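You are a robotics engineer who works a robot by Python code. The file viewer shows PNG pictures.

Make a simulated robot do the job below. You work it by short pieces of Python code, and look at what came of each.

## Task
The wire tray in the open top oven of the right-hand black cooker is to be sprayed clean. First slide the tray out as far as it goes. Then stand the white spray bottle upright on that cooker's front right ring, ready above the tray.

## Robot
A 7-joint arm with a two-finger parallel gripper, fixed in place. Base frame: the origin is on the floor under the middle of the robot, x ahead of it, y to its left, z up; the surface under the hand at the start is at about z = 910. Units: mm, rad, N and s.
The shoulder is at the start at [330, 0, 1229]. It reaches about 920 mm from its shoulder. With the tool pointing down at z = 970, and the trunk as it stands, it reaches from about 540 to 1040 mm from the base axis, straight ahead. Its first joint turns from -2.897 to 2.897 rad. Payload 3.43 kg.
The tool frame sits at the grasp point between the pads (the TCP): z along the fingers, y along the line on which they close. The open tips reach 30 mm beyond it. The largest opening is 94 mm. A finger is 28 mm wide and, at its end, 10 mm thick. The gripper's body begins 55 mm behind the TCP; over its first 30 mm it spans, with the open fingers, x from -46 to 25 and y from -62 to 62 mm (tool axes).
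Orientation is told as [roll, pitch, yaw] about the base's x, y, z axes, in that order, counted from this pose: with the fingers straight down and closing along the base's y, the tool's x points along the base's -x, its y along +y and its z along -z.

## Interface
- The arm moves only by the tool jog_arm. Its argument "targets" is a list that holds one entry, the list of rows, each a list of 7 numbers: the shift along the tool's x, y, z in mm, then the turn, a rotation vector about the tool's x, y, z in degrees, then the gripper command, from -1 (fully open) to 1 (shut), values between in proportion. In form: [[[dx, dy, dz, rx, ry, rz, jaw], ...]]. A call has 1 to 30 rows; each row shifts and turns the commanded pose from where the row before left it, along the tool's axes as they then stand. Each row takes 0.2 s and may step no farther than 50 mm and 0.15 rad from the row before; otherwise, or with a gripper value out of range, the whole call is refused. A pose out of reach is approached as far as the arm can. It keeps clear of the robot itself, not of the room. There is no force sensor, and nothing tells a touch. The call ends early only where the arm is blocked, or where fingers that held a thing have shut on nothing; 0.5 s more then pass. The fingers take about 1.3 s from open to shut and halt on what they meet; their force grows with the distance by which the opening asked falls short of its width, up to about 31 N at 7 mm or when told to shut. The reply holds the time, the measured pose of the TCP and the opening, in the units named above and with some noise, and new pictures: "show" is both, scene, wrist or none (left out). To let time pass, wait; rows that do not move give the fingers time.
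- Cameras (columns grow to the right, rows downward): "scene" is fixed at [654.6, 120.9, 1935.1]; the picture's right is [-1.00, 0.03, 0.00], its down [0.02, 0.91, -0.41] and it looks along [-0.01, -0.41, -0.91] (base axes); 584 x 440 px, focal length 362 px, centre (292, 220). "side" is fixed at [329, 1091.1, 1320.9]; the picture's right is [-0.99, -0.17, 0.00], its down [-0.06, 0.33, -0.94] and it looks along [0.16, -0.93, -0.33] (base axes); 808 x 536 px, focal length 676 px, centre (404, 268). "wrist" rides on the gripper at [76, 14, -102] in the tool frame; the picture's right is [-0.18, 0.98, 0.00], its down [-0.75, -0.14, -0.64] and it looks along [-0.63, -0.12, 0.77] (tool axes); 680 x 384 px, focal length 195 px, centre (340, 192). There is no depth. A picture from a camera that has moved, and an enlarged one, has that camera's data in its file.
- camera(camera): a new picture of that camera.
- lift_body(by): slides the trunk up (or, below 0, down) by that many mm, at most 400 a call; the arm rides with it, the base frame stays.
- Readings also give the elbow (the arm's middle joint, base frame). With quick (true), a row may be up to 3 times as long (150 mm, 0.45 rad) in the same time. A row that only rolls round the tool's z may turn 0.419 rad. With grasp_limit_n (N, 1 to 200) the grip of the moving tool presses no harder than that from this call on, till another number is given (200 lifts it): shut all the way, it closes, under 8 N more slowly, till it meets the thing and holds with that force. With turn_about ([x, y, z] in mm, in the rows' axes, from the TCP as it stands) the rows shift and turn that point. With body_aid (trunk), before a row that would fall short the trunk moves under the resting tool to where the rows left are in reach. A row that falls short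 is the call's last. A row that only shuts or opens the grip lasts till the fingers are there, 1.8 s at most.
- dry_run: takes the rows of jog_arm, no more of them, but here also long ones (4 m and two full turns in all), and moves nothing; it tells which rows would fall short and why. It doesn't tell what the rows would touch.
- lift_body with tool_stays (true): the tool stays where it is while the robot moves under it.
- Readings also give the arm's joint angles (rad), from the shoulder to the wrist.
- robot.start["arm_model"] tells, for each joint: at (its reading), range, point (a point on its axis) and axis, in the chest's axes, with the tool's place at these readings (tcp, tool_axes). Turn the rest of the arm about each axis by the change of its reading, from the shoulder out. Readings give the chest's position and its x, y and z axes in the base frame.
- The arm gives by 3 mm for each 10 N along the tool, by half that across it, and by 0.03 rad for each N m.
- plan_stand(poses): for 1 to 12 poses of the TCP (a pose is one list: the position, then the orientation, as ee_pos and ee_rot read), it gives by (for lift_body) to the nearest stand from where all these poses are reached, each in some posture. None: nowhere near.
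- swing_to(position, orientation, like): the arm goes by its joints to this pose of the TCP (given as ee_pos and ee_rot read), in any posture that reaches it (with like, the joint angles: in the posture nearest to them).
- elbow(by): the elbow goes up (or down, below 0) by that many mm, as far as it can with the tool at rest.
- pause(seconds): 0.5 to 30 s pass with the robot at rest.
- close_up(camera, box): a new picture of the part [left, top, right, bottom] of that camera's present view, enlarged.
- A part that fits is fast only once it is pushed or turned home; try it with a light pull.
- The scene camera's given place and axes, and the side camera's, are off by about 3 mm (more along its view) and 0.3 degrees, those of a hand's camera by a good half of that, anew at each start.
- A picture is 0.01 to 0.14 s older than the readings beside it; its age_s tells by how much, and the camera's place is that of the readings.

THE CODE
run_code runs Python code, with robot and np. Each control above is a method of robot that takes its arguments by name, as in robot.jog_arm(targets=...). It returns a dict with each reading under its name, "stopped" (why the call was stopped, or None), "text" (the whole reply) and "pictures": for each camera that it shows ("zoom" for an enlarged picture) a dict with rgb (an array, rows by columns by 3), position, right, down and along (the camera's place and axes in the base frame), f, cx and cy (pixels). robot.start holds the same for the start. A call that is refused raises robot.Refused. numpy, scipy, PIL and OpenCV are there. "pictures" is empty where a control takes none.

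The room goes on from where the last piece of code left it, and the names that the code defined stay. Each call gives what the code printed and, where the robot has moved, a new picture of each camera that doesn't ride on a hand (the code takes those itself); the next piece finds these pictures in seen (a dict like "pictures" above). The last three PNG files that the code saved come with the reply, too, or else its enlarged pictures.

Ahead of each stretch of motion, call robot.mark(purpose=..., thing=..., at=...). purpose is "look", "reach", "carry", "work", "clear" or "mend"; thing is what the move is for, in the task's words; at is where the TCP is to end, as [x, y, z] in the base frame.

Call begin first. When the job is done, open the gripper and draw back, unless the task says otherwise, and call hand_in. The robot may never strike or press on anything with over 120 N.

Request:
begin()

```text
The code runs in /workdir/runs/start0.
clock: 0.0
ee_pos: [328.7, -341.9, 1257.6]
ee_rot: [0.0, 0.0, 0.0]
width: 93.7
joint angles: [0.524, 1.833, 0.908, 2.281, 0.916, 1.855, 0.148]
elbow: [618.9, -201.7, 1347.3]
trunk travel left (down, up): [-424.0, 186.0]
chest position: [330.9, -0.9, 1229.2]
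chest axes: [[1.0, -0.0002, -0.0001], [0.0002, 1.0, 0.0001], [0.0001, -0.0001, 1.0]]
at 0 s; pictures: scene, side
```

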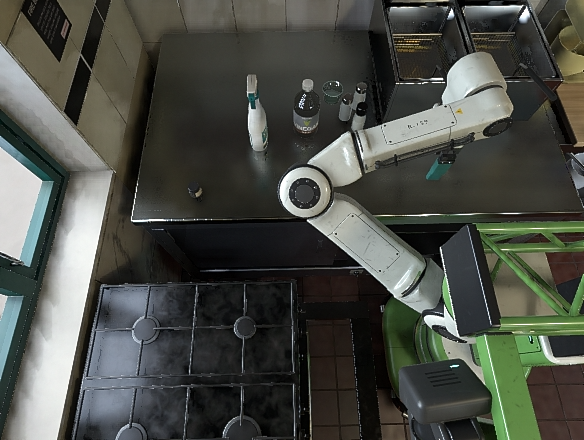

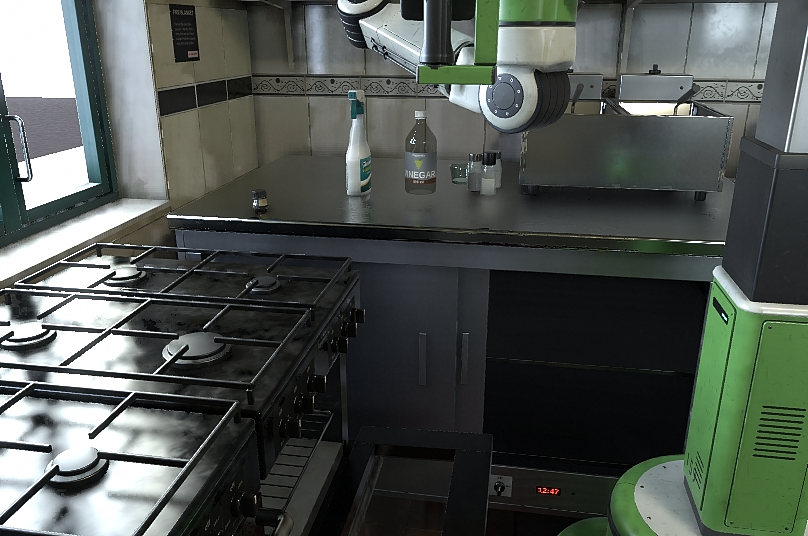

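```python
import json
from PIL import Image
print({k:(v if k!='pictures' else list(v.keys())) for k,v in robot.start.items()})
def save(p,name,scale=1):
    im=Image.fromarray(np.asarray(p['rgb']).astype(np.uint8))
    if scale!=1: im=im.resize((im.width*scale,im.height*scale),Image.LANCZOS)
    im.save(name)
r=robot.camera(camera='wrist'); w0=r['pictures']['wrist']; save(w0,'w0.png',2)
print({k:v for k,v in w0.items() if k!='rgb'})
s0=robot.camera(camera='scene')['pictures']['scene']; save(s0,'s0.png',2)
d0=robot.camera(camera='side')['pictures']['side']; save(d0,'d0.png',2)
print({k:v for k,v in s0.items() if k!='rgb'});print({k:v for k,v in d0.items() if k!='rgb'})
```

```text
{'stopped': None, 'text': 'clock: 0.0\nee_pos: [328.7, -341.9, 1257.6]\nee_rot: [0.0, 0.0, 0.0]\nwidth: 93.7\njoint angles: [0.524, 1.833, 0.908, 2.281, 0.916, 1.855, 0.148]\nelbow: [618.9, -201.7, 1347.3]\ntrunk travel left (down, up): [-424.0, 186.0]\nchest position: [330.9, -0.9, 1229.2]\nchest axes: [[1.0, -0.0002, -0.0001], [0.0002, 1.0, 0.0001], [0.0001, -0.0001, 1.0]]', 'clock': 0.0, 'ee_pos': [328.7, -341.9, 1257.6], 'ee_rot': [0.0, 0.0, 0.0], 'width': 93.7, 'joint angles': [0.524, 1.833, 0.908, 2.281, 0.916, 1.855, 0.148], 'elbow': [618.9, -201.7, 1347.3], 'trunk travel left (down, up)': [-424.0, 186.0], 'chest position': [330.9, -0.9, 1229.2], 'chest axes': [[1.0, -0.0002, -0.0001], [0.0002, 1.0, 0.0001], [0.0001, -0.0001, 1.0]], 'pictures': ['scene', 'wrist', 'side'], 'arm_model': {'at': [0.52308, 1.83312, 0.90757, 2.28202, 0.91577, 1.85563, 0.14835], 'range': [[-2.86234, 2.86234], [-1.15192, 2.16421], [-2.56563, 2.56563], [0.03491, 2.56563], [-2.86234, 2.86234], [-2.00713, 2.00713], [-3.00197, 3.00197]], 'point': [[-0.2, 0.1, 100.3], [-0.2, 0.1, 0.3], [92.9, -53.6, 29.2], [290.2, -201.5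, 118.9], [201.1, -244.9, 170.4], [-1.7, -340.6, 233.3], [-1.7, -340.6, 163.3]], 'axis': [[0.0001, -0.0001, -1.0], [-0.4995, -0.8663, 0.0], [0.8366, -0.4824, 0.2596], [-0.1304, -0.6355, -0.761], [-0.9492, -0.1418, 0.281], [0.1478, -0.989, 0.0001], [0.0, -0.0001, -1.0]], 'slides': [False, False, False, False, False, False, False], 'tcp': [-1.7, -340.6, 28.3], 'tool_axes': [[-1.0, -0.0001, 0.0], [-0.0001, 1.0, -0.0001], [0.0, -0.0001, -1.0]]}}
{'position': array([ 252.2, -326.4, 1359.6]), 'right': array([1.842e-01, 9.829e-01, 6.000e-04]), 'down': array([ 0.7543, -0.1418,  0.6412]), 'along': array([ 0.6302, -0.1178, -0.7674]), 'f': 194.9, 'cx': 340.0, 'cy': 192.0, 'age_s': 0.039}
{'position': array([ 654.6,  120.9, 1935.1]), 'right': array([-0.9996,  0.0266,  0.    ]), 'down': array([ 0.0242,  0.9126, -0.4081]), 'along': array([-0.0108, -0.408 , -0.9129]), 'f': 361.5, 'cx': 292.0, 'cy': 220.0, 'age_s': 0.101}
{'position': array([ 329. , 1091.1, 1320.9]), 'right': array([-0.986 , -0.1666,  0.    ]), 'down': array([-0.0555,  0.3282, -0.943 ]), 'along': array([ 0.1571, -0.9298, -0.3329]), 'f': 676.5, 'cx': 404.0, 'cy': 268.0, 'age_s': 0.084}
at 0 s; pictures: w0.png, s0.png, d0.png
```

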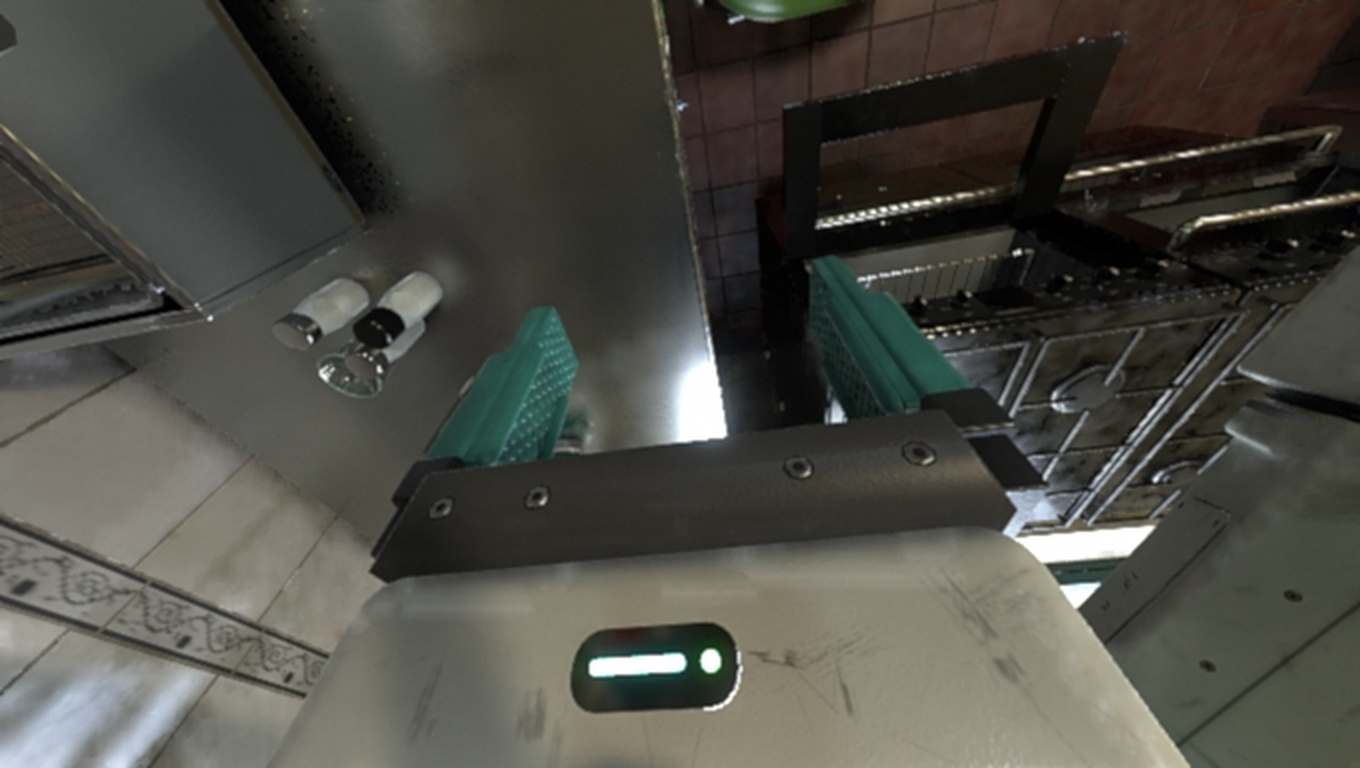

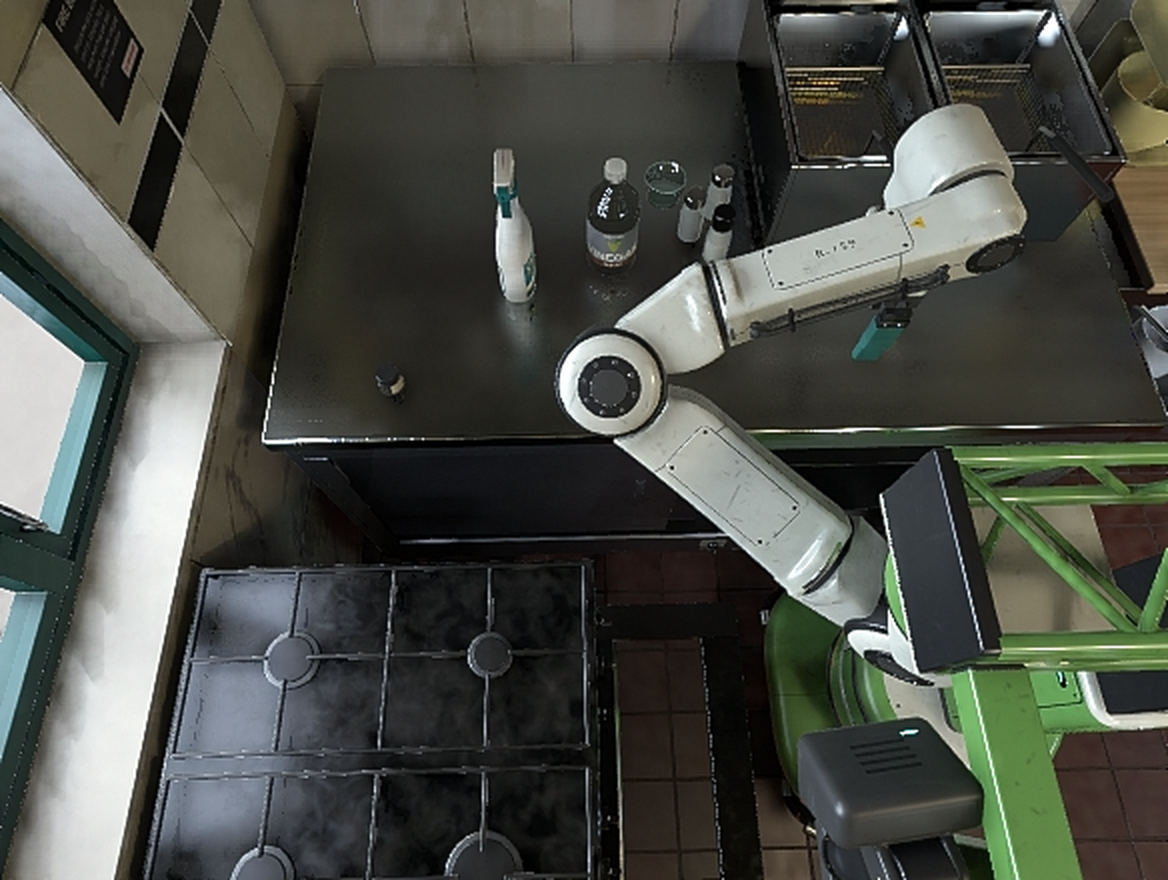

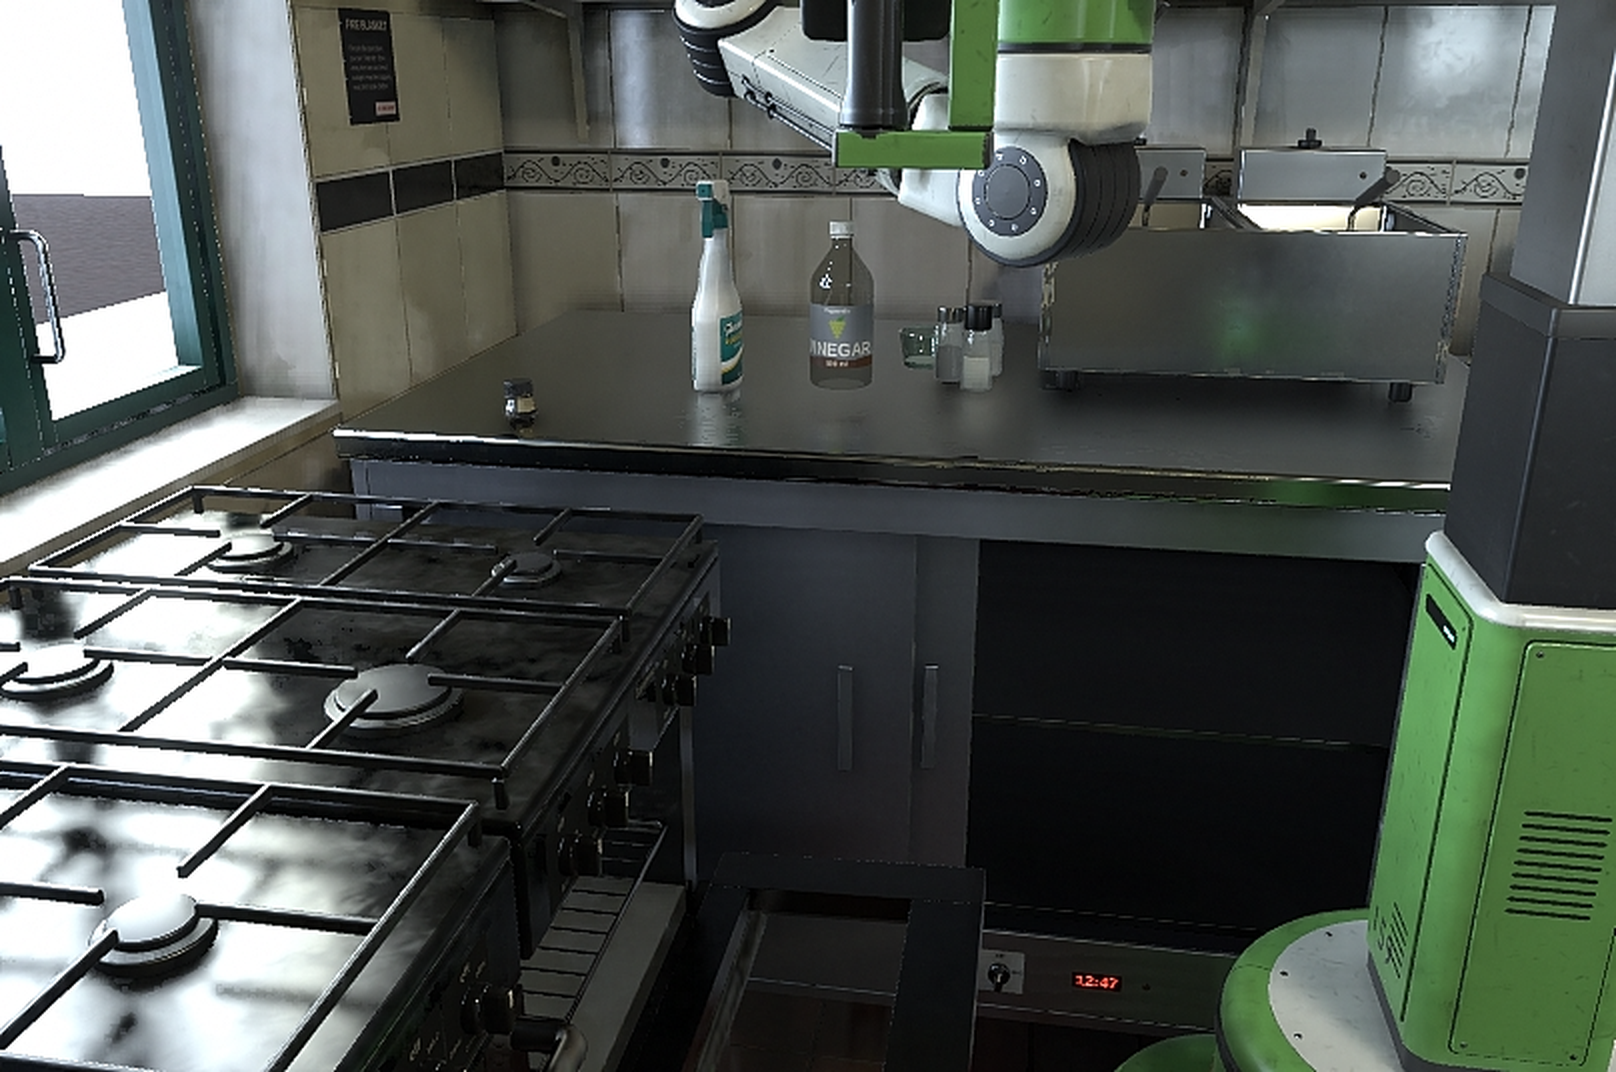

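```python
def ray(p,u,v):
    d=np.array(p['along'])+np.array(p['right'])*(u-p['cx'])/p['f']+np.array(p['down'])*(v-p['cy'])/p['f']
    return np.array(p['position'],float), d/np.linalg.norm(d)
def proj(p,X):
    X=np.array(X,float)-np.array(p['position'])
    z=X@np.array(p['along'])
    return np.stack([p['cx']+p['f']*(X@np.array(p['right']))/z, p['cy']+p['f']*(X@np.array(p['down']))/z],-1)
def tri(*obs):
    A=np.zeros((3,3));b=np.zeros(3);rs=[]
    for p,u,v in obs:
        o,d=ray(p,u,v);M=np.eye(3)-np.outer(d,d);A+=M;b+=M@o;rs.append((o,d))
    X=np.linalg.solve(A,b)
    return X.round(1),[round(float(np.linalg.norm(np.cross(X-o,d))),1) for o,d in rs]
def onplane(p,u,v,val,ax=2):
    o,d=ray(p,u,v);return (o+d*(val-o[ax])/d[ax]).round(1)
def zoom(cam,box,name=None,gamma=None):
    p=robot.close_up(camera=cam,box=box)['pictures']['zoom']
    if name:
        a=np.asarray(p['rgb']).astype(float)
        if gamma: a=255*(a/255)**gamma
        Image.fromarray(a.astype(np.uint8)).save(name)
    print(name,p['rgb'].shape,p['f'],p['cx'],p['cy'])
    return p
zd1=zoom('side',[230,380,440,536],'a.png',0.6)
zw1=zoom('wrist',[370,0,600,180],'b.png',0.6)
zs1=zoom('scene',[190,260,420,440],'c.png',0.6)
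```

```text
a.png (536, 808, 3) 2324.5 641.1 -384.8
b.png (384, 680, 3) 415.8 30.7 409.6
c.png (440, 584, 3) 883.7 260.2 -97.8
at 0 s; pictures: a.png, b.png, c.png
```

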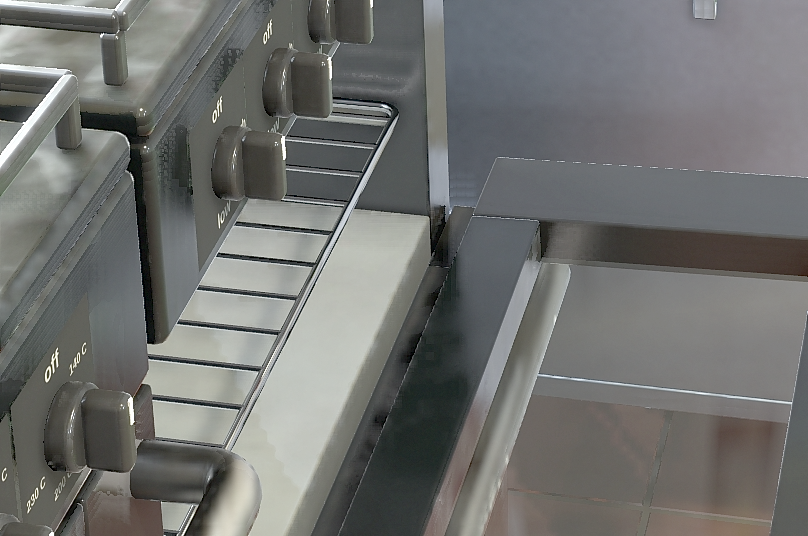

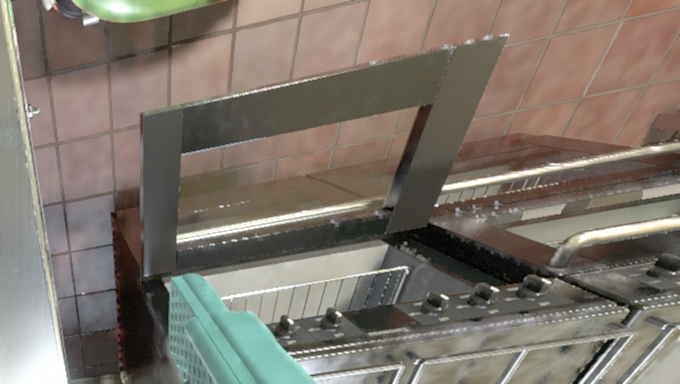

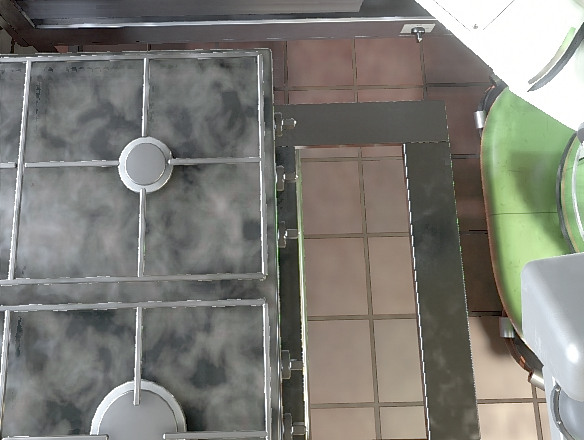

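```python
print('door outer right',tri((zs1,443,101),(d0,492.5,435),(zw1,141,113)))
print('ring',tri((zs1,146,163),(d0,262.5,281)))
zw2=zoom('wrist',[410,95,540,168],'a.png',0.6)
zd2=zoom('side',[200,240,380,360],'b.png',0.6)
zs2=zoom('scene',[195,275,315,385],'c.png',0.6)
```

```text
door outer right (array([ 351.1, -158. ,  509. ]), [2.6, 1.4, 1.5])
ring (array([783.1, -24. , 880.5]), [0.4, 0.4])
a.png (384, 680, 3) 1019.6 -366.2 508.5
b.png (536, 808, 3) 3021.9 913.2 125.1
c.png (440, 584, 3) 1446.1 440.0 -220.0
at 0 s; pictures: a.png, b.png, c.png
```

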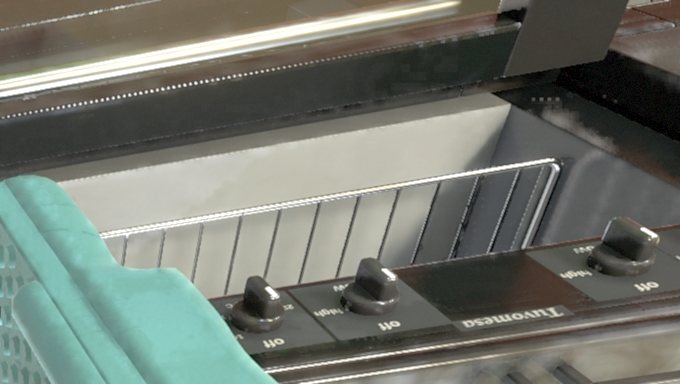

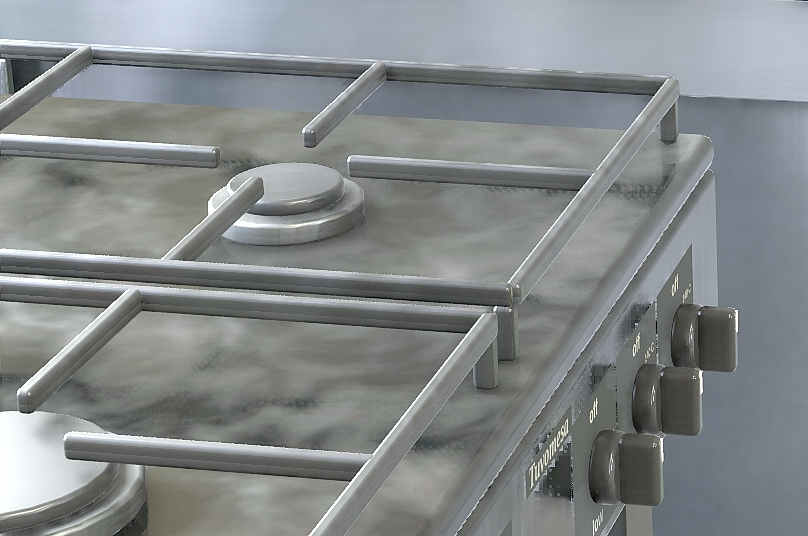

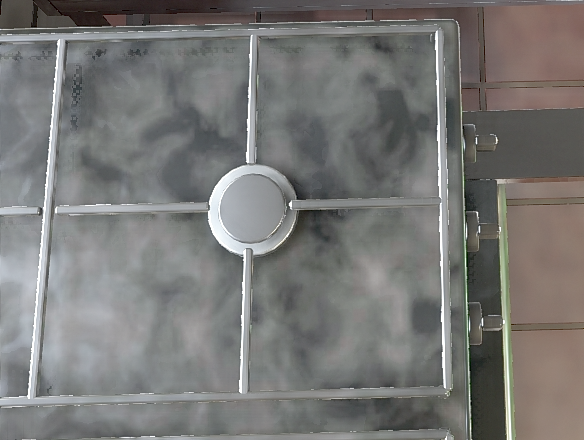

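```python
print('prong -y',tri((zs2,251,162),(zd2,309,130)))
print('prong +y',tri((zs2,248,250),(zd2,257,178)))
print('prong -x',tri((zs2,291,205),(zd2,350,157)))
print('prong +x',tri((zs2,208,208),(zd2,217,148)))
print('cap',tri((zs2,251,208),(zd2,286,181)))
print('grate corner',tri((zs2,440,29),(zd2,674,78)))
print('grate corner2',tri((zs2,447,390),(zd2,514,285)))
print('knob1 tip',tri((zs2,497,141),(zd2,736,310)))
print('knob3 tip',tri((zs2,502,322),(zd2,660,437)))
zs3=zoom('scene',[205,65,305,160],'a.png',0.8)
zd3=zoom('side',[290,80,440,205],'b.png',0.8)
zd4=zoom('side',[270,395,370,475],'c.png',0.6)
```

```text
prong -y (array([782.4, -53.3, 893.7]), [1.0, 1.0])
prong +y (array([782.7,   6. , 893.8]), [1.2, 1.2])
prong -x (array([753.7, -23.1, 894.1]), [1.1, 1.1])
prong +x (array([811.2, -22.6, 894.8]), [1.2, 1.2])
cap (array([782.7, -23.7, 881.6]), [1.4, 1.4])
grate corner (array([ 646.6, -145. ,  894. ]), [1.0, 1.0])
grate corner2 (array([647.8,  98.4, 893.9]), [1.7, 1.7])
knob1 tip (array([604.7, -77.4, 813.5]), [1.1, 1.1])
knob3 tip (array([606.2,  52.3, 813.8]), [1.6, 1.6])
a.png (440, 584, 3) 1674.4 463.4 717.9
b.png (536, 808, 3) 2901.0 571.2 806.1
c.png (536, 808, 3) 4532.9 966.8 -850.9
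at 0 s; pictures: a.png, b.png, c.png
```

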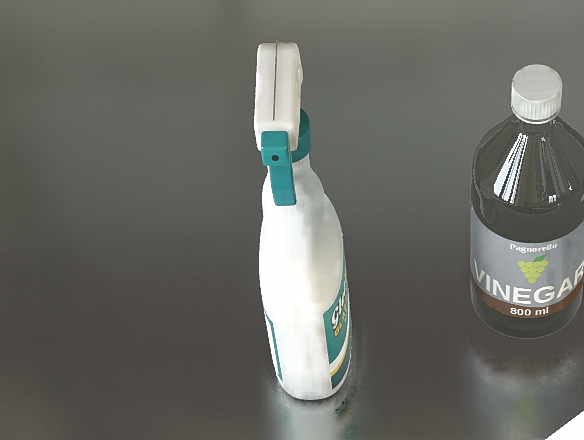

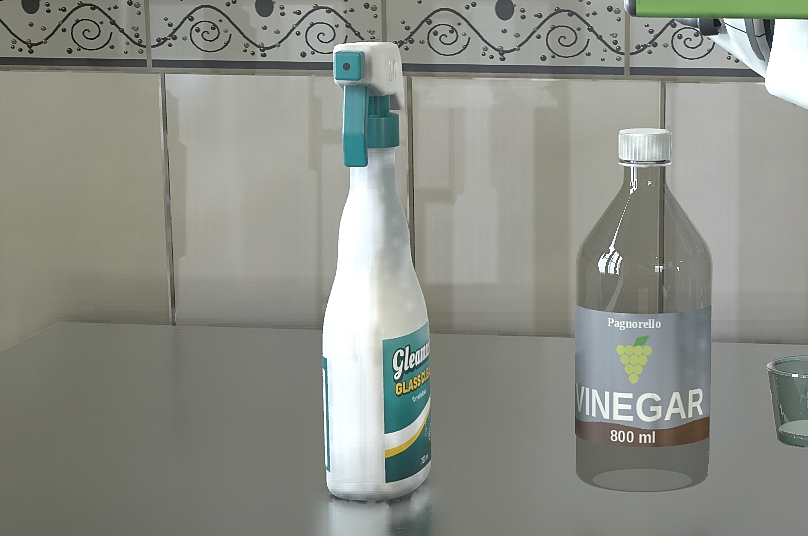

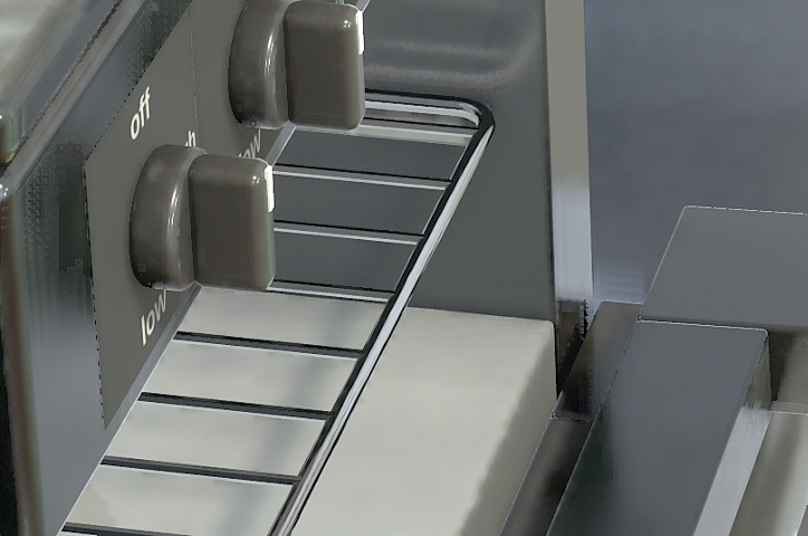

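```python
def plane(p,a,b):
    o,d1=ray(p,*a);_,d2=ray(p,*b);n=np.cross(d1,d2);n/=np.linalg.norm(n);return n,n@o
def hit(pl,p,u,v):
    o,d=ray(p,u,v);n,c=pl;return (o+d*(c-n@o)/(n@d)).round(1)
plw=plane(zw2,(104,235),(548,161))
pld=plane(zd4,(484,130),(283,530))
print('bar from side',[hit(plw,zd4,*q) for q in [(484,130),(456,186),(428,240),(398,298),(369,356),(338,417),(305,481)]])
print('bar from wrist',[hit(pld,zw2,*q) for q in [(128,231),(165,225),(203,218),(242,212),(281,205),(320,199),(359,192),(400,186),(441,179),(481,172),(521,166),(556,160)]])
# floor front edge
plw2=plane(zw2,(70,180),(495,93))
print('floor edge',hit(plw2,zd1,430,217),hit(plw2,zd1,295,530))
# panel lower edge
plw3=plane(zw2,(230,297),(680,222))
print('panel lower',hit(plw3,zd4,198,288),hit(plw3,zd4,66,520))
print('door hinge side corner',tri((zd1,497,158),(zw1,144,275)))
print('door left outer',onplane(zw1,508,36,509))
print('nozzle',tri((zs3,275,158),(zd3,346,66)))
print('trigger tip',tri((zs3,285,204),(zd3,354,165)))
print('base front',tri((zs3,308,399),(zd3,360,499)))
print('head top front',tri((zs3,274,119),(zd3,350,44)))
print('head top back',tri((zs3,278,44),(zd3,383,42)))
print('vinegar cap',tri((zs3,537,80),(zd3,645,131)))
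print('counter corner',tri((s0,131.5,220),(d0,167,215)))
```

```text
bar from side [array([651.9,   5.2, 627.6]), array([651.7,  35.5, 628.1]), array([653.3,  58.4, 625.2]), array([654.8,  82.7, 622.4]), array([654.5, 110.7, 623. ]), array([655. , 136.7, 622. ]), array([656.4, 160.9, 619.5])]
bar from wrist [array([651.9, -17.6, 627.6]), array([651.1,   8.6, 629.4]), array([654.4,  39.5, 622.4]), array([651.9,  64.9, 627.7]), array([654.4,  95.5, 622.5]), array([651.9, 120.1, 627.7]), array([654.3, 150.7, 622.6]), array([650.3, 173.6, 631.2]), array([651.1, 202.8, 629.5]), array([652.7, 232.5, 626.2]), array([649.5, 254.4, 632.9]), array([650.3, 279.1, 631.3])]
floor edge [640.3 -20.8 547.6] [662.  175.2 489.8]
panel lower [625.9 307.7 775.9] [627.7 382.7 771.9]
door hinge side corner (array([ 633.6, -154.5,  504.1]), [1.3, 1.3])
door left outer [356.  394.4 509. ]
nozzle (array([ 746.3, -589.1, 1165.7]), [1.1, 1.1])
trigger tip (array([ 746.6, -605.4, 1107.4]), [0.8, 0.8])
base front (array([ 747.8, -599.1,  906.9]), [2.1, 2.1])
head top front (array([ 747.2, -608.4, 1176.6]), [0.0, 0.0])
head top back (array([ 744.5, -672.8, 1172.3]), [2.0, 2.0])
vinegar cap (array([ 585.2, -690.7, 1120.7]), [0.6, 0.6])
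counter corner (array([1144.3, -353.1,  903.9]), [0.6, 0.6])
at 0 s; pictures: none, as the robot has not moved
```

```python
from scipy.spatial.transform import Rotation as Rot
from scipy.optimize import least_squares
AM=robot.start['arm_model']
R0=np.diag([-1.,1,-1])
def rpy2R(e): return Rot.from_euler('xyz',e).as_matrix()@R0
def R2rpy(R): return Rot.from_matrix(R@R0.T).as_euler('xyz')
def fk(q,chest=(330.9,-0.9,1229.2)):
    R=np.eye(3);t=np.zeros(3);pts=[]
    for i in range(7):
        p=np.array(AM['point'][i]);a=np.array(AM['axis'][i]);a=a/np.linalg.norm(a)
        pts.append(R@p+t+chest)
        Ri=Rot.from_rotvec(a*(q[i]-AM['at'][i])).as_matrix()
        t=R@(p-Ri@p)+t;R=R@Ri
    return R@np.array(AM['tcp'])+t+chest,R@np.array(AM['tool_axes']).T,np.array(pts)
lo,hi=np.array(AM['range']).T
def ik(P,R,q0,chest=(330.9,-0.9,1229.2),elbow=None,w=0.5):
    def f(q):
        p,r,pts=fk(q,chest)
        e=[p-P,300*Rot.from_matrix(r@R.T).as_rotvec(),w*(q-q0)]
        if elbow is not None: e.append(0.02*(pts[3]-elbow))
        return np.concatenate(e)
    s=least_squares(f,np.clip(q0,lo+1e-3,hi-1e-3),bounds=(lo,hi))
    return s.x,np.linalg.norm(s.fun[:6])
q0=np.array(robot.start['joint angles'])
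print(fk(q0))
np.set_printoptions(suppress=True,precision=2,linewidth=150)
Rt=rpy2R([0,-np.radians(45),0]);print(Rt)
rng=np.random.default_rng(0)
for P in [(570,120,690),(695,120,565),(420,120,565)]:
    print(P)
    q,e=ik(np.array(P),Rt,q0);print('near',q,round(e,1),fk(q)[2][3])
    for el in [(400,-200,950),(250,-100,950),(400,300,950)]:
        q,e=ik(np.array(P),Rt,q0,elbow=np.array(el));print(el,q,round(e,1),fk(q)[2][3])
for z in [540,555,570,585]:
    print(z,onplane(zd4,490,105,z),onplane(zw2,559,160,z))
for z in [490,500,510,520]:
    print(z,onplane(zd4,553,322,z),onplane(zw2,495,93,z))
```

```text
(array([ 328.85396995, -341.78824534, 1257.54178204]), array([[-9.99999245e-01, -4.82691665e-04, -1.13468698e-03],
       [-4.82852549e-04,  9.99999883e-01,  1.41521260e-04],
       [ 1.13460853e-03,  1.42069040e-04, -9.99999351e-01]]), array([[ 3.30700000e+02, -8.00000000e-01,  1.32950000e+03],
       [ 3.30700009e+02, -7.99990804e-01,  1.22950000e+03],
       [ 4.23753565e+02, -5.45873574e+01,  1.25838711e+03],
       [ 6.20924618e+02, -2.02684443e+02,  1.34804545e+03],
       [ 5.31851263e+02, -2.46110074e+02,  1.39956993e+03],
       [ 3.29086586e+02, -3.41837757e+02,  1.46254164e+03],
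       [ 3.29007158e+02, -3.41820851e+02,  1.39254169e+03]]))
[[-0.71  0.    0.71]
 [ 0.    1.    0.  ]
 [-0.71  0.   -0.71]]
(570, 120, 690)
near [-2.46  0.82  2.57  2.1   2.72  0.68  3.  ] 76.6 [149.68 171.43 952.74]
(400, -200, 950) [-2.46  0.82  2.57  2.1   2.72  0.68  3.  ] 76.6 [149.77 171.25 952.57]
(250, -100, 950) [-2.46  0.82  2.57  2.1   2.72  0.68  3.  ] 76.6 [149.73 171.3  952.63]
(400, 300, 950) [-2.46  0.82  2.57  2.1   2.72  0.68  3.  ] 76.6 [149.73 171.47 952.74]
(695, 120, 565)
near [-2.27  0.44  2.48  1.47  2.86  0.35  3.  ] 31.6 [263.74 114.99 881.45]
(400, -200, 950) [-2.27  0.44  2.48  1.47  2.86  0.35  3.  ] 31.6 [263.8  114.91 881.41]
(250, -100, 950) [-2.27  0.44  2.48  1.47  2.86  0.35  3.  ] 31.6 [263.73 114.94 881.43]
(400, 300, 950) [-2.27  0.44  2.48  1.47  2.86  0.35  3.  ] 31.6 [263.79 115.05 881.46]
(420, 120, 565)
near [ 2.86  0.65  2.57  1.63  1.72  0.91 -1.55] 70.2 [133.24 -37.15 915.3 ]
(400, -200, 950) [ 2.85  0.65  2.57  1.63  1.72  0.91 -1.55] 70.2 [133.77 -37.73 915.04]
(250, -100, 950) [ 2.86  0.65  2.57  1.63  1.72  0.91 -1.55] 70.2 [133.44 -37.38 915.2 ]
(400, 300, 950) [ 2.86  0.65  2.57  1.63  1.72  0.91 -1.55] 70.2 [133.16 -36.87 915.32]
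540 [ 694.8 -147.   540. ] [700.7 357.3 540. ]
555 [ 687.8 -123.2  555. ] [692.5 344.8 555. ]
570 [680.8 -99.4 570. ] [684.3 332.3 570. ]
585 [673.7 -75.6 585. ] [676.  319.8 585. ]
490 [ 664.2 -103.9  490. ] [656.8 325.  490. ]
500 [660.2 -89.5 500. ] [652.2 317.5 500. ]
510 [656.2 -75.1 510. ] [647.5 310.  510. ]
520 [652.1 -60.7 520. ] [642.8 302.5 520. ]
at 0 s; pictures: none, as the robot has not moved
```

```python
def allik(P,R,chest=(330.9,-0.9,1229.2),n=40):
    out=[]
    for i in range(n):
        qs=lo+(hi-lo)*rng.random(7)
        q,e=ik(np.array(P,float),R,qs,chest,w=0.01)
        if e<1: out.append(q)
    return out
for P in [(690,118,565),(430,118,565)]:
    print(P)
    S=allik(P,Rt,n=60)
    S.sort(key=lambda q:np.linalg.norm(q-q0))
    for q in S: print(q,fk(q)[2][3].round(),'margin',round(min((q-lo).min(),(hi-q).min()),2),round(np.linalg.norm(q-q0),2))
print(robot.plan_stand(poses=[[690,118,565,0,-0.785,0],[430,118,565,0,-0.785,0]])['text'])
```

```text
(690, 118, 565)
[-1.8   0.7   2.27  1.47  0.   -0.35 -0.78] [310. 220. 929.] margin 0.3 3.97
[ 1.16 -0.59 -0.9   1.39 -0.34 -0.28 -0.22] [282. 182. 908.] margin 0.56 4.08
[ 1.16 -0.59 -0.9   1.39 -0.34 -0.29 -0.23] [283. 182. 908.] margin 0.56 4.08
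[ 0.91 -0.47 -0.87  1.32 -0.72 -0.28  0.38] [264. 132. 887.] margin 0.68 4.1
[ 1.28 -0.66 -0.89  1.44 -0.11 -0.32 -0.59] [299. 207. 921.] margin 0.49 4.13
[-0.44 -0.24 -0.15  1.29 -0.92 -0.55  1.26] [282. -18. 860.] margin 0.92 4.21
[-1.17  1.01  2.57  1.57  0.46 -0.74 -1.99] [ 466.  266. 1006.] margin 0.0 4.28
[-2.14  0.51  2.25  1.34 -0.61 -0.27  0.2 ] [269. 149. 894.] margin 0.31 4.29
[ 0.72  0.74 -2.3   1.53  2.86  1.12 -1.3 ] [ 523. -132.  938.] margin 0.0 4.3
[-0.54 -0.26  0.19  1.55  2.74  0.59 -2.51] [283. -38. 861.] margin 0.12 4.31
[ 1.58 -0.83 -0.79  1.53  0.29 -0.49 -1.33] [359. 254. 959.] margin 0.32 4.44
[-0.15 -0.27 -0.07  1.54  2.81  0.52 -2.71] [268.  -8. 862.] margin 0.06 4.46
[ 1.6  -0.84 -0.78  1.54  0.31 -0.5  -1.38] [364. 257. 962.] margin 0.31 4.46
[-1.27 -0.29  0.37  1.3  -0.84 -0.71  1.51] [322. -74. 864.] margin 0.86 4.52
[-1.49 -0.33  0.48  1.31 -0.8  -0.76  1.59] [341. -91. 868.] margin 0.82 4.66
[-2.42 -0.74  0.84  1.53  2.86  1.12 -1.3 ] [ 523. -132.  938.] margin 0.0 4.72
[-1.69  0.73  2.57  1.29 -2.21  0.38  1.23] [324. 225. 932.] margin 0.0 4.79
[-1.69  0.73  2.57  1.29 -2.21  0.38  1.23] [324. 225. 932.] margin 0.0 4.79
[ 1.64 -0.83 -0.5   1.29 -2.2   0.49  0.98] [366. 250. 956.] margin 0.32 4.86
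[ 1.65 -0.84 -0.5   1.29 -2.2   0.5   0.97] [369. 251. 957.] margin 0.31 4.86
[ 1.21 -0.61 -0.61  1.31 -2.37  0.28  1.66] [285. 181. 907.] margin 0.49 5.02
[-2.74  0.31  2.47  1.29 -0.94 -0.39  0.93] [260.  54. 867.] margin 0.1 5.05
[-1.93  0.61  2.53  1.31 -2.37  0.29  1.65] [286. 182. 908.] margin 0.03 5.15
[ 2.42 -1.11  0.01  1.34 -2.54  0.97  0.18] [ 568.  207. 1030.] margin 0.04 5.17
[ 1.34  0.42 -2.57  1.32 -0.72 -0.86  1.75] [ 378. -116.  878.] margin 0.0 5.31
[ 0.9   0.62 -2.57  1.36 -0.53 -1.03  2.06] [ 465. -137.  910.] margin 0.0 5.35
[ 0.9   0.62 -2.57  1.36 -0.53 -1.03  2.06] [ 465. -137.  910.] margin 0.0 5.35
[ 0.9   0.62 -2.57  1.36 -0.53 -1.03  2.06] [ 465. -137.  910.] margin 0.0 5.35
[ 0.9   0.62 -2.57  1.36 -0.53 -1.03  2.06] [ 465. -137.  910.] margin 0.0 5.35
[ 2.86 -1.11  0.32  1.4  -2.82  1.15 -0.25] [ 632.   98. 1033.] margin 0.0 5.46
(430, 118, 565)
[ 0.55 -0.96 -0.38  1.64 -0.03  0.01 -0.41] [ 97. 160. 987.] margin 0.2 3.8
[ 0.55 -0.96 -0.38  1.64 -0.05  0.01 -0.4 ] [ 97. 160. 987.] margin 0.2 3.8
[ 0.57 -0.95 -0.37  1.58 -0.35  0.07 -0.11] [101. 163. 986.] margin 0.2 3.84
[ 0.59 -0.95 -0.36  1.55 -0.48  0.1   0.01] [103. 166. 986.] margin 0.2 3.86
[ 0.63 -0.96 -0.32  1.51 -0.72  0.16  0.22] [109. 174. 986.] margin 0.2 3.93
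[-0.23 -0.8  -0.25  1.83  2.11  0.49 -2.  ] [ 96. -47. 944.] margin 0.36 4.11
[ 1.02 -0.99 -0.07  1.43 -1.5   0.57  0.64] [182. 248. 995.] margin 0.16 4.2
[ 1.16 -1.   -0.    1.43 -1.64  0.7   0.64] [214. 266. 996.] margin 0.16 4.25
[ 1.17 -1.    0.    1.43 -1.65  0.72  0.64] [218. 268. 996.] margin 0.16 4.25
[-2.24 -0.55  0.25  1.77  2.57  1.6  -1.04] [ 440. -124.  895.] margin 0.29 4.27
[ 1.27 -1.    0.05  1.44 -1.73  0.8   0.63] [243. 277. 996.] margin 0.16 4.29
[-0.04 -0.84 -0.22  1.82  2.21  0.31 -2.22] [ 78.  -3. 955.] margin 0.31 4.32
[ 0.01 -0.85 -0.21  1.81  2.27  0.26 -2.31] [ 75.   9. 958.] margin 0.3 4.4
[ 1.66 -0.97  0.23  1.46 -2.04  1.14  0.5 ] [347. 284. 989.] margin 0.18 4.43
[-2.6  -0.58  0.37  1.73  2.75  1.7  -0.85] [487. -79. 900.] margin 0.12 4.54
[ 1.55 -1.01  0.02  1.82  0.96 -1.06 -2.16] [ 325.  294. 1002.] margin 0.14 4.9
[-0.49 -0.7  -0.36  1.43 -1.51 -0.7   1.92] [138. -88. 922.] margin 0.46 5.03
[-0.64 -0.66 -0.37  1.44 -1.41 -0.81  1.94] [ 162. -110.  915.] margin 0.49 5.06
[-0.65 -0.66 -0.37  1.44 -1.4  -0.81  1.94] [ 163. -110.  915.] margin 0.49 5.06
[-0.77 -0.63 -0.37  1.44 -1.32 -0.9   1.96] [ 184. -125.  910.] margin 0.52 5.1
[-0.86 -0.62 -0.36  1.44 -1.28 -0.95  1.98] [ 199. -133.  907.] margin 0.53 5.13
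[ 1.89 -0.97  0.1   1.81  0.83 -1.33 -2.37] [416. 270. 988.] margin 0.19 5.2
[-1.3  -0.55 -0.3   1.46 -1.05 -1.2   2.1 ] [ 276. -156.  895.] margin 0.6 5.3
[-2.59 -0.56  0.05  1.57 -0.39 -1.68  2.63] [473. -87. 896.] margin 0.27 6.09
by: 0.0
at 0 s; pictures: scene, side
```

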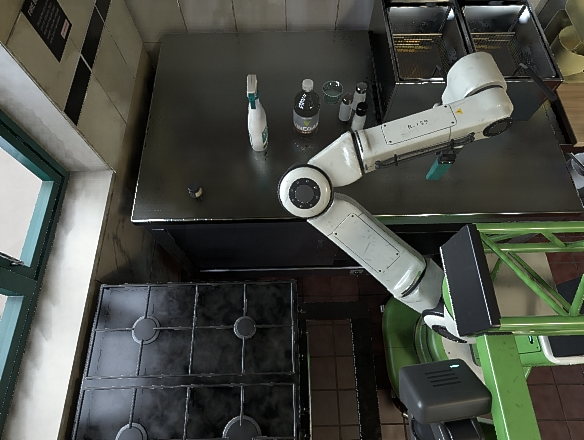

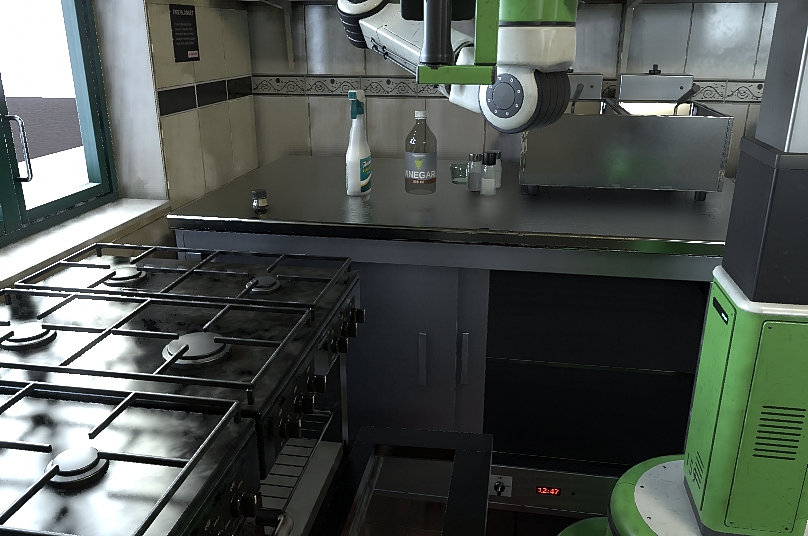

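```python
print('base edge',tri((s0,382,345),(d0,610,505)))
print('column pts',onplane(d0,716,280,-90,1),onplane(d0,685,475,-90,1),onplane(d0,745,150,-80,1))
def Rfrom(z,x):
    z=np.array(z,float);z/=np.linalg.norm(z);x=np.array(x,float);x-=z*(x@z);x/=np.linalg.norm(x);return np.stack([x,np.cross(z,x),z],1)
BOX={'cooker':((604,-165,755),(1230,1000,897)),'cookerR':((634,-165,0),(1230,-105,897)),'cookerL':((590,335,0),(1230,1000,897)),'door':((350,-160,0),(1230,398,513)),
 'counter':((-250,-1100,0),(1150,-350,910)),'fryer':((-170,-1100,900),(360,-590,1160)),'vinegar':((540,-735,900),(630,-645,1125)),'shakers':((380,-800,900),(520,-660,1020)),'column':((-300,-130,0),(20,130,1900))}
def sd(p,b):
    l,h=np.array(b[0]),np.array(b[1]);d=np.maximum(l-p,p-h)
    return np.linalg.norm(np.maximum(d,0),axis=-1)+np.minimum(d.max(-1),0)
HAND=[((0,0,15),18),((0,30,10),22),((0,-30,10),22),((0,40,-30),25),((0,-40,-30),25),((-10,32,-80),40),((-10,-32,-80),40),((76,14,-110),32),((0,0,-140),50),((0,0,-205),62)]
def spheres(q,chest=(330.9,-0.9,1229.2)):
    p,R,pts=fk(q,chest)
    C=[p+R@np.array(c) for c,_ in HAND];r=[x for _,x in HAND]
    for s in np.linspace(0,1,5): C.append(pts[4]*(1-s)+pts[5]*s);r.append(52)
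    C.append(pts[3]);r.append(75)
    return np.array(C),np.array(r)
def clear(q,chest=(330.9,-0.9,1229.2),skip=()):
    C,r=spheres(q,chest);best=(1e9,)
    for k,b in BOX.items():
        if k in skip: continue
        d=sd(C,b)-r;i=d.argmin()
        if d[i]<best[0]: best=(round(float(d[i])),k,int(i))
    return best
def segdev(P,a,b):
    t=np.clip((P-a)@(b-a)/((b-a)@(b-a)),0,1);return np.linalg.norm(P-a-np.outer(t,b-a),axis=1).max()
def evalswing(qa,qb,chest=(330.9,-0.9,1229.2)):
    Q=[qa+(qb-qa)*s for s in np.linspace(0,1,30)]
    P=np.array([fk(q,chest)[0] for q in Q])
    return min(clear(q,chest) for q in Q),round(segdev(P,P[0],P[-1])),round(min(P[0,2],P[-1,2])-P[:,2].min()),round(np.linalg.norm(np.diff(P,axis=0),axis=1).sum())
a=np.radians(27)
for sgn in (1,-1):
    RA=Rfrom((np.cos(a),0,-np.sin(a)),(0,sgn,0))
    print('camera side',sgn)
    S=allik((560,118,660),RA,n=70);S.sort(key=lambda q:np.linalg.norm(q-q0))
    for q in S[:22]: print(q,fk(q)[2][3].round(),round(np.linalg.norm(q-q0),2),evalswing(q0,q))
```

```text
base edge (array([211.5,  -0.1, 464.3]), [89.9, 89.9])
column pts [-23.4 -90.  908.3] [-25.2 -90.  504.1] [ -32.1  -80.  1136.7]
camera side 1
[-1.11 -0.61  0.05  2.01  2.05  1.04 -0.08] [ 251. -164.  904.] 3.38 ((-98, 'cooker', 6), 398, 0, 1276)
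[-0.32 -0.68 -0.19  2.01  2.    0.52 -0.38] [133. -58. 919.] 3.4 ((-106, 'cooker', 8), 400, 0, 1298)
[-0.3  -0.69 -0.2   2.01  2.    0.51 -0.39] [131. -54. 919.] 3.41 ((-106, 'cooker', 8), 400, 0, 1300)
[-0.08 -0.73 -0.23  2.    2.08  0.33 -0.56] [111. -10. 928.] 3.53 ((-110, 'cooker', 5), 399, 0, 1320)
[ 0.62 -0.9  -0.46  1.97  0.8  -0.16  0.31] [120. 170. 973.] 3.68 ((-75, 'cooker', 7), 326, 0, 1326)
[ 0.07 -0.76 -0.22  1.98  2.25  0.19 -0.79] [103.  23. 935.] 3.7 ((-98, 'cooker', 8), 403, 0, 1350)
[ 0.56 -0.88 -0.51  1.88  0.27 -0.02  0.86] [116. 155. 967.] 3.73 ((-86, 'cooker', 3), 324, 0, 1307)
[ 0.56 -0.87 -0.51  1.87  0.21 -0.    0.92] [117. 154. 967.] 3.75 ((-85, 'cooker', 3), 324, 0, 1307)
[ 1.31 -1.07 -0.27  2.01  1.13 -0.87 -0.41] [ 262.  300. 1021.] 4.28 ((-90, 'counter', 2), 325, 13, 1473)
[ 0.7  -0.89 -0.46  1.67 -0.82  0.23  1.88] [136. 184. 971.] 4.29 ((-88, 'cooker', 1), 305, 0, 1301)
[ 1.44 -1.09 -0.24  2.01  1.11 -0.99 -0.47] [ 298.  310. 1027.] 4.39 ((-96, 'counter', 2), 330, 21, 1503)
[ 2.12 -1.09  0.17  1.65 -2.24  1.56  1.94] [ 487.  270. 1027.] 5.03 ((-15, 'counter', 7), 209, 5, 1217)
[ 2.36 -1.1   0.01  1.96  0.69 -1.76 -1.  ] [ 553.  220. 1028.] 5.23 ((-93, 'counter', 2), 448, 72, 1767)
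[-0.04 -0.7  -0.23  1.64 -2.13 -0.31 -2.6 ] [119.  -1. 923.] 5.47 ((-110, 'cooker', 6), 456, 0, 1540)
[-0.   -0.71 -0.23  1.65 -2.2  -0.28 -2.54] [116.   7. 924.] 5.47 ((-109, 'cooker', 6), 451, 0, 1538)
[ 0.03 -0.72 -0.22  1.66 -2.29 -0.24 -2.48] [114.  14. 926.] 5.48 ((-108, 'cooker', 6), 446, 0, 1536)
[-0.16 -0.68 -0.24  1.62 -1.95 -0.41 -2.71] [128. -25. 917.] 5.48 ((-110, 'cooker', 6), 471, 0, 1553)
[-0.18 -0.67 -0.24  1.62 -1.93 -0.43 -2.72] [130. -29. 916.] 5.48 ((-109, 'cooker', 6), 474, 0, 1555)
[ 0.1  -0.74 -0.2   1.69 -2.49 -0.18 -2.31] [110.  28. 930.] 5.49 ((-107, 'cooker', 5), 439, 0, 1536)
[ 0.11 -0.74 -0.19  1.71 -2.57 -0.16 -2.24] [109.  32. 931.] 5.5 ((-107, 'cooker', 5), 437, 0, 1537)
[ 0.13 -0.75 -0.19  1.72 -2.66 -0.13 -2.16] [108.  36. 933.] 5.51 ((-107, 'cooker', 5), 436, 0, 1539)
[-1.5  -0.58  0.04  1.62 -1.18 -1.25 -2.7 ] [ 319. -173.  899.] 5.77 ((-94, 'cooker', 5), 581, 0, 1755)
camera side -1
[ 0.73 -0.9  -0.44  1.65 -0.91  0.26 -1.19] [140. 190. 973.] 4.17 ((-74, 'cooker', 2), 300, 0, 1299)
[ 0.15 -0.78 -0.2   1.94  2.53  0.09  2.06] [101.  42. 939.] 4.2 ((-112, 'cooker', 8), 415, 0, 1389)
[ 0.84 -0.93 -0.39  1.63 -1.16  0.39 -1.03] [158. 216. 980.] 4.2 ((-65, 'cooker', 2), 280, 0, 1286)
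[ 0.17 -0.78 -0.18  1.91  2.72  0.05  1.86] [102.  47. 939.] 4.21 ((-118, 'cooker', 8), 426, 0, 1416)
[ 0.18 -0.78 -0.18  1.88  2.86  0.02  1.72] [102.  48. 939.] 4.23 ((-119, 'cooker', 8), 435, 0, 1437)
[ 0.57 -0.87 -0.52  1.8  -0.12  0.06 -1.9 ] [120. 157. 966.] 4.25 ((-89, 'cooker', 5), 321, 0, 1306)
[-0.32 -0.68 -0.19  2.01  2.    0.53  2.77] [134. -59. 918.] 4.26 ((-107, 'cooker', 6), 401, 0, 1298)
[ 1.14 -1.   -0.27  1.61 -1.51  0.68 -0.9 ] [217. 269. 999.] 4.31 ((-31, 'cooker', 0), 233, 0, 1249)
[ 0.56 -0.87 -0.52  1.86  0.18  0.   -2.19] [117. 155. 966.] 4.36 ((-84, 'cooker', 5), 323, 0, 1307)
[-0.85 -0.62 -0.04  2.01  2.01  0.88  2.98] [ 207. -139.  906.] 4.37 ((-102, 'cooker', 5), 402, 0, 1280)
[-0.91 -0.62 -0.02  2.01  2.02  0.92  3.  ] [ 217. -145.  905.] 4.38 ((-102, 'cooker', 5), 402, 0, 1279)
[-0.91 -0.62 -0.02  2.01  2.02  0.92  3.  ] [ 217. -145.  905.] 4.38 ((-102, 'cooker', 5), 402, 0, 1279)
[ 0.58 -0.89 -0.48  1.94  0.61 -0.09 -2.62] [117. 160. 970.] 4.58 ((-71, 'cooker', 5), 326, 0, 1315)
[ 1.79 -1.09  0.02  1.63 -2.    1.3  -1.03] [ 399.  304. 1026.] 4.65 ((-20, 'counter', 9), 189, 0, 1203)
[-0.42 -0.63 -0.22  1.61 -1.71 -0.6   0.34] [155. -71. 908.] 4.65 ((-104, 'cooker', 5), 502, 0, 1587)
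[-0.48 -0.62 -0.21  1.61 -1.67 -0.64  0.33] [162. -80. 906.] 4.66 ((-104, 'cooker', 5), 508, 0, 1596)
[-1.18 -0.57 -0.05  1.62 -1.32 -1.07  0.37] [ 265. -157.  897.] 4.86 ((-107, 'cooker', 5), 566, 0, 1698)
[ 0.68 -0.92 -0.43  1.99  0.95 -0.23 -3.  ] [127. 184. 978.] 4.87 ((-50, 'cooker', 5), 326, 0, 1339)
[ 0.68 -0.92 -0.43  1.99  0.95 -0.23 -3.  ] [127. 184. 978.] 4.87 ((-50, 'cooker', 5), 326, 0, 1339)
[ 0.68 -0.92 -0.43  1.99  0.95 -0.23 -3.  ] [127. 184. 978.] 4.87 ((-50, 'cooker', 5), 326, 0, 1339)
[ 0.68 -0.92 -0.43  1.99  0.95 -0.23 -3.  ] [127. 184. 978.] 4.87 ((-50, 'cooker', 5), 326, 0, 1339)
[-1.41 -0.58  0.01  1.62 -1.22 -1.2   0.42] [ 304. -170.  898.] 4.98 ((-93, 'cooker', 4), 577, 0, 1738)
at 0 s; pictures: none, as the robot has not moved
```

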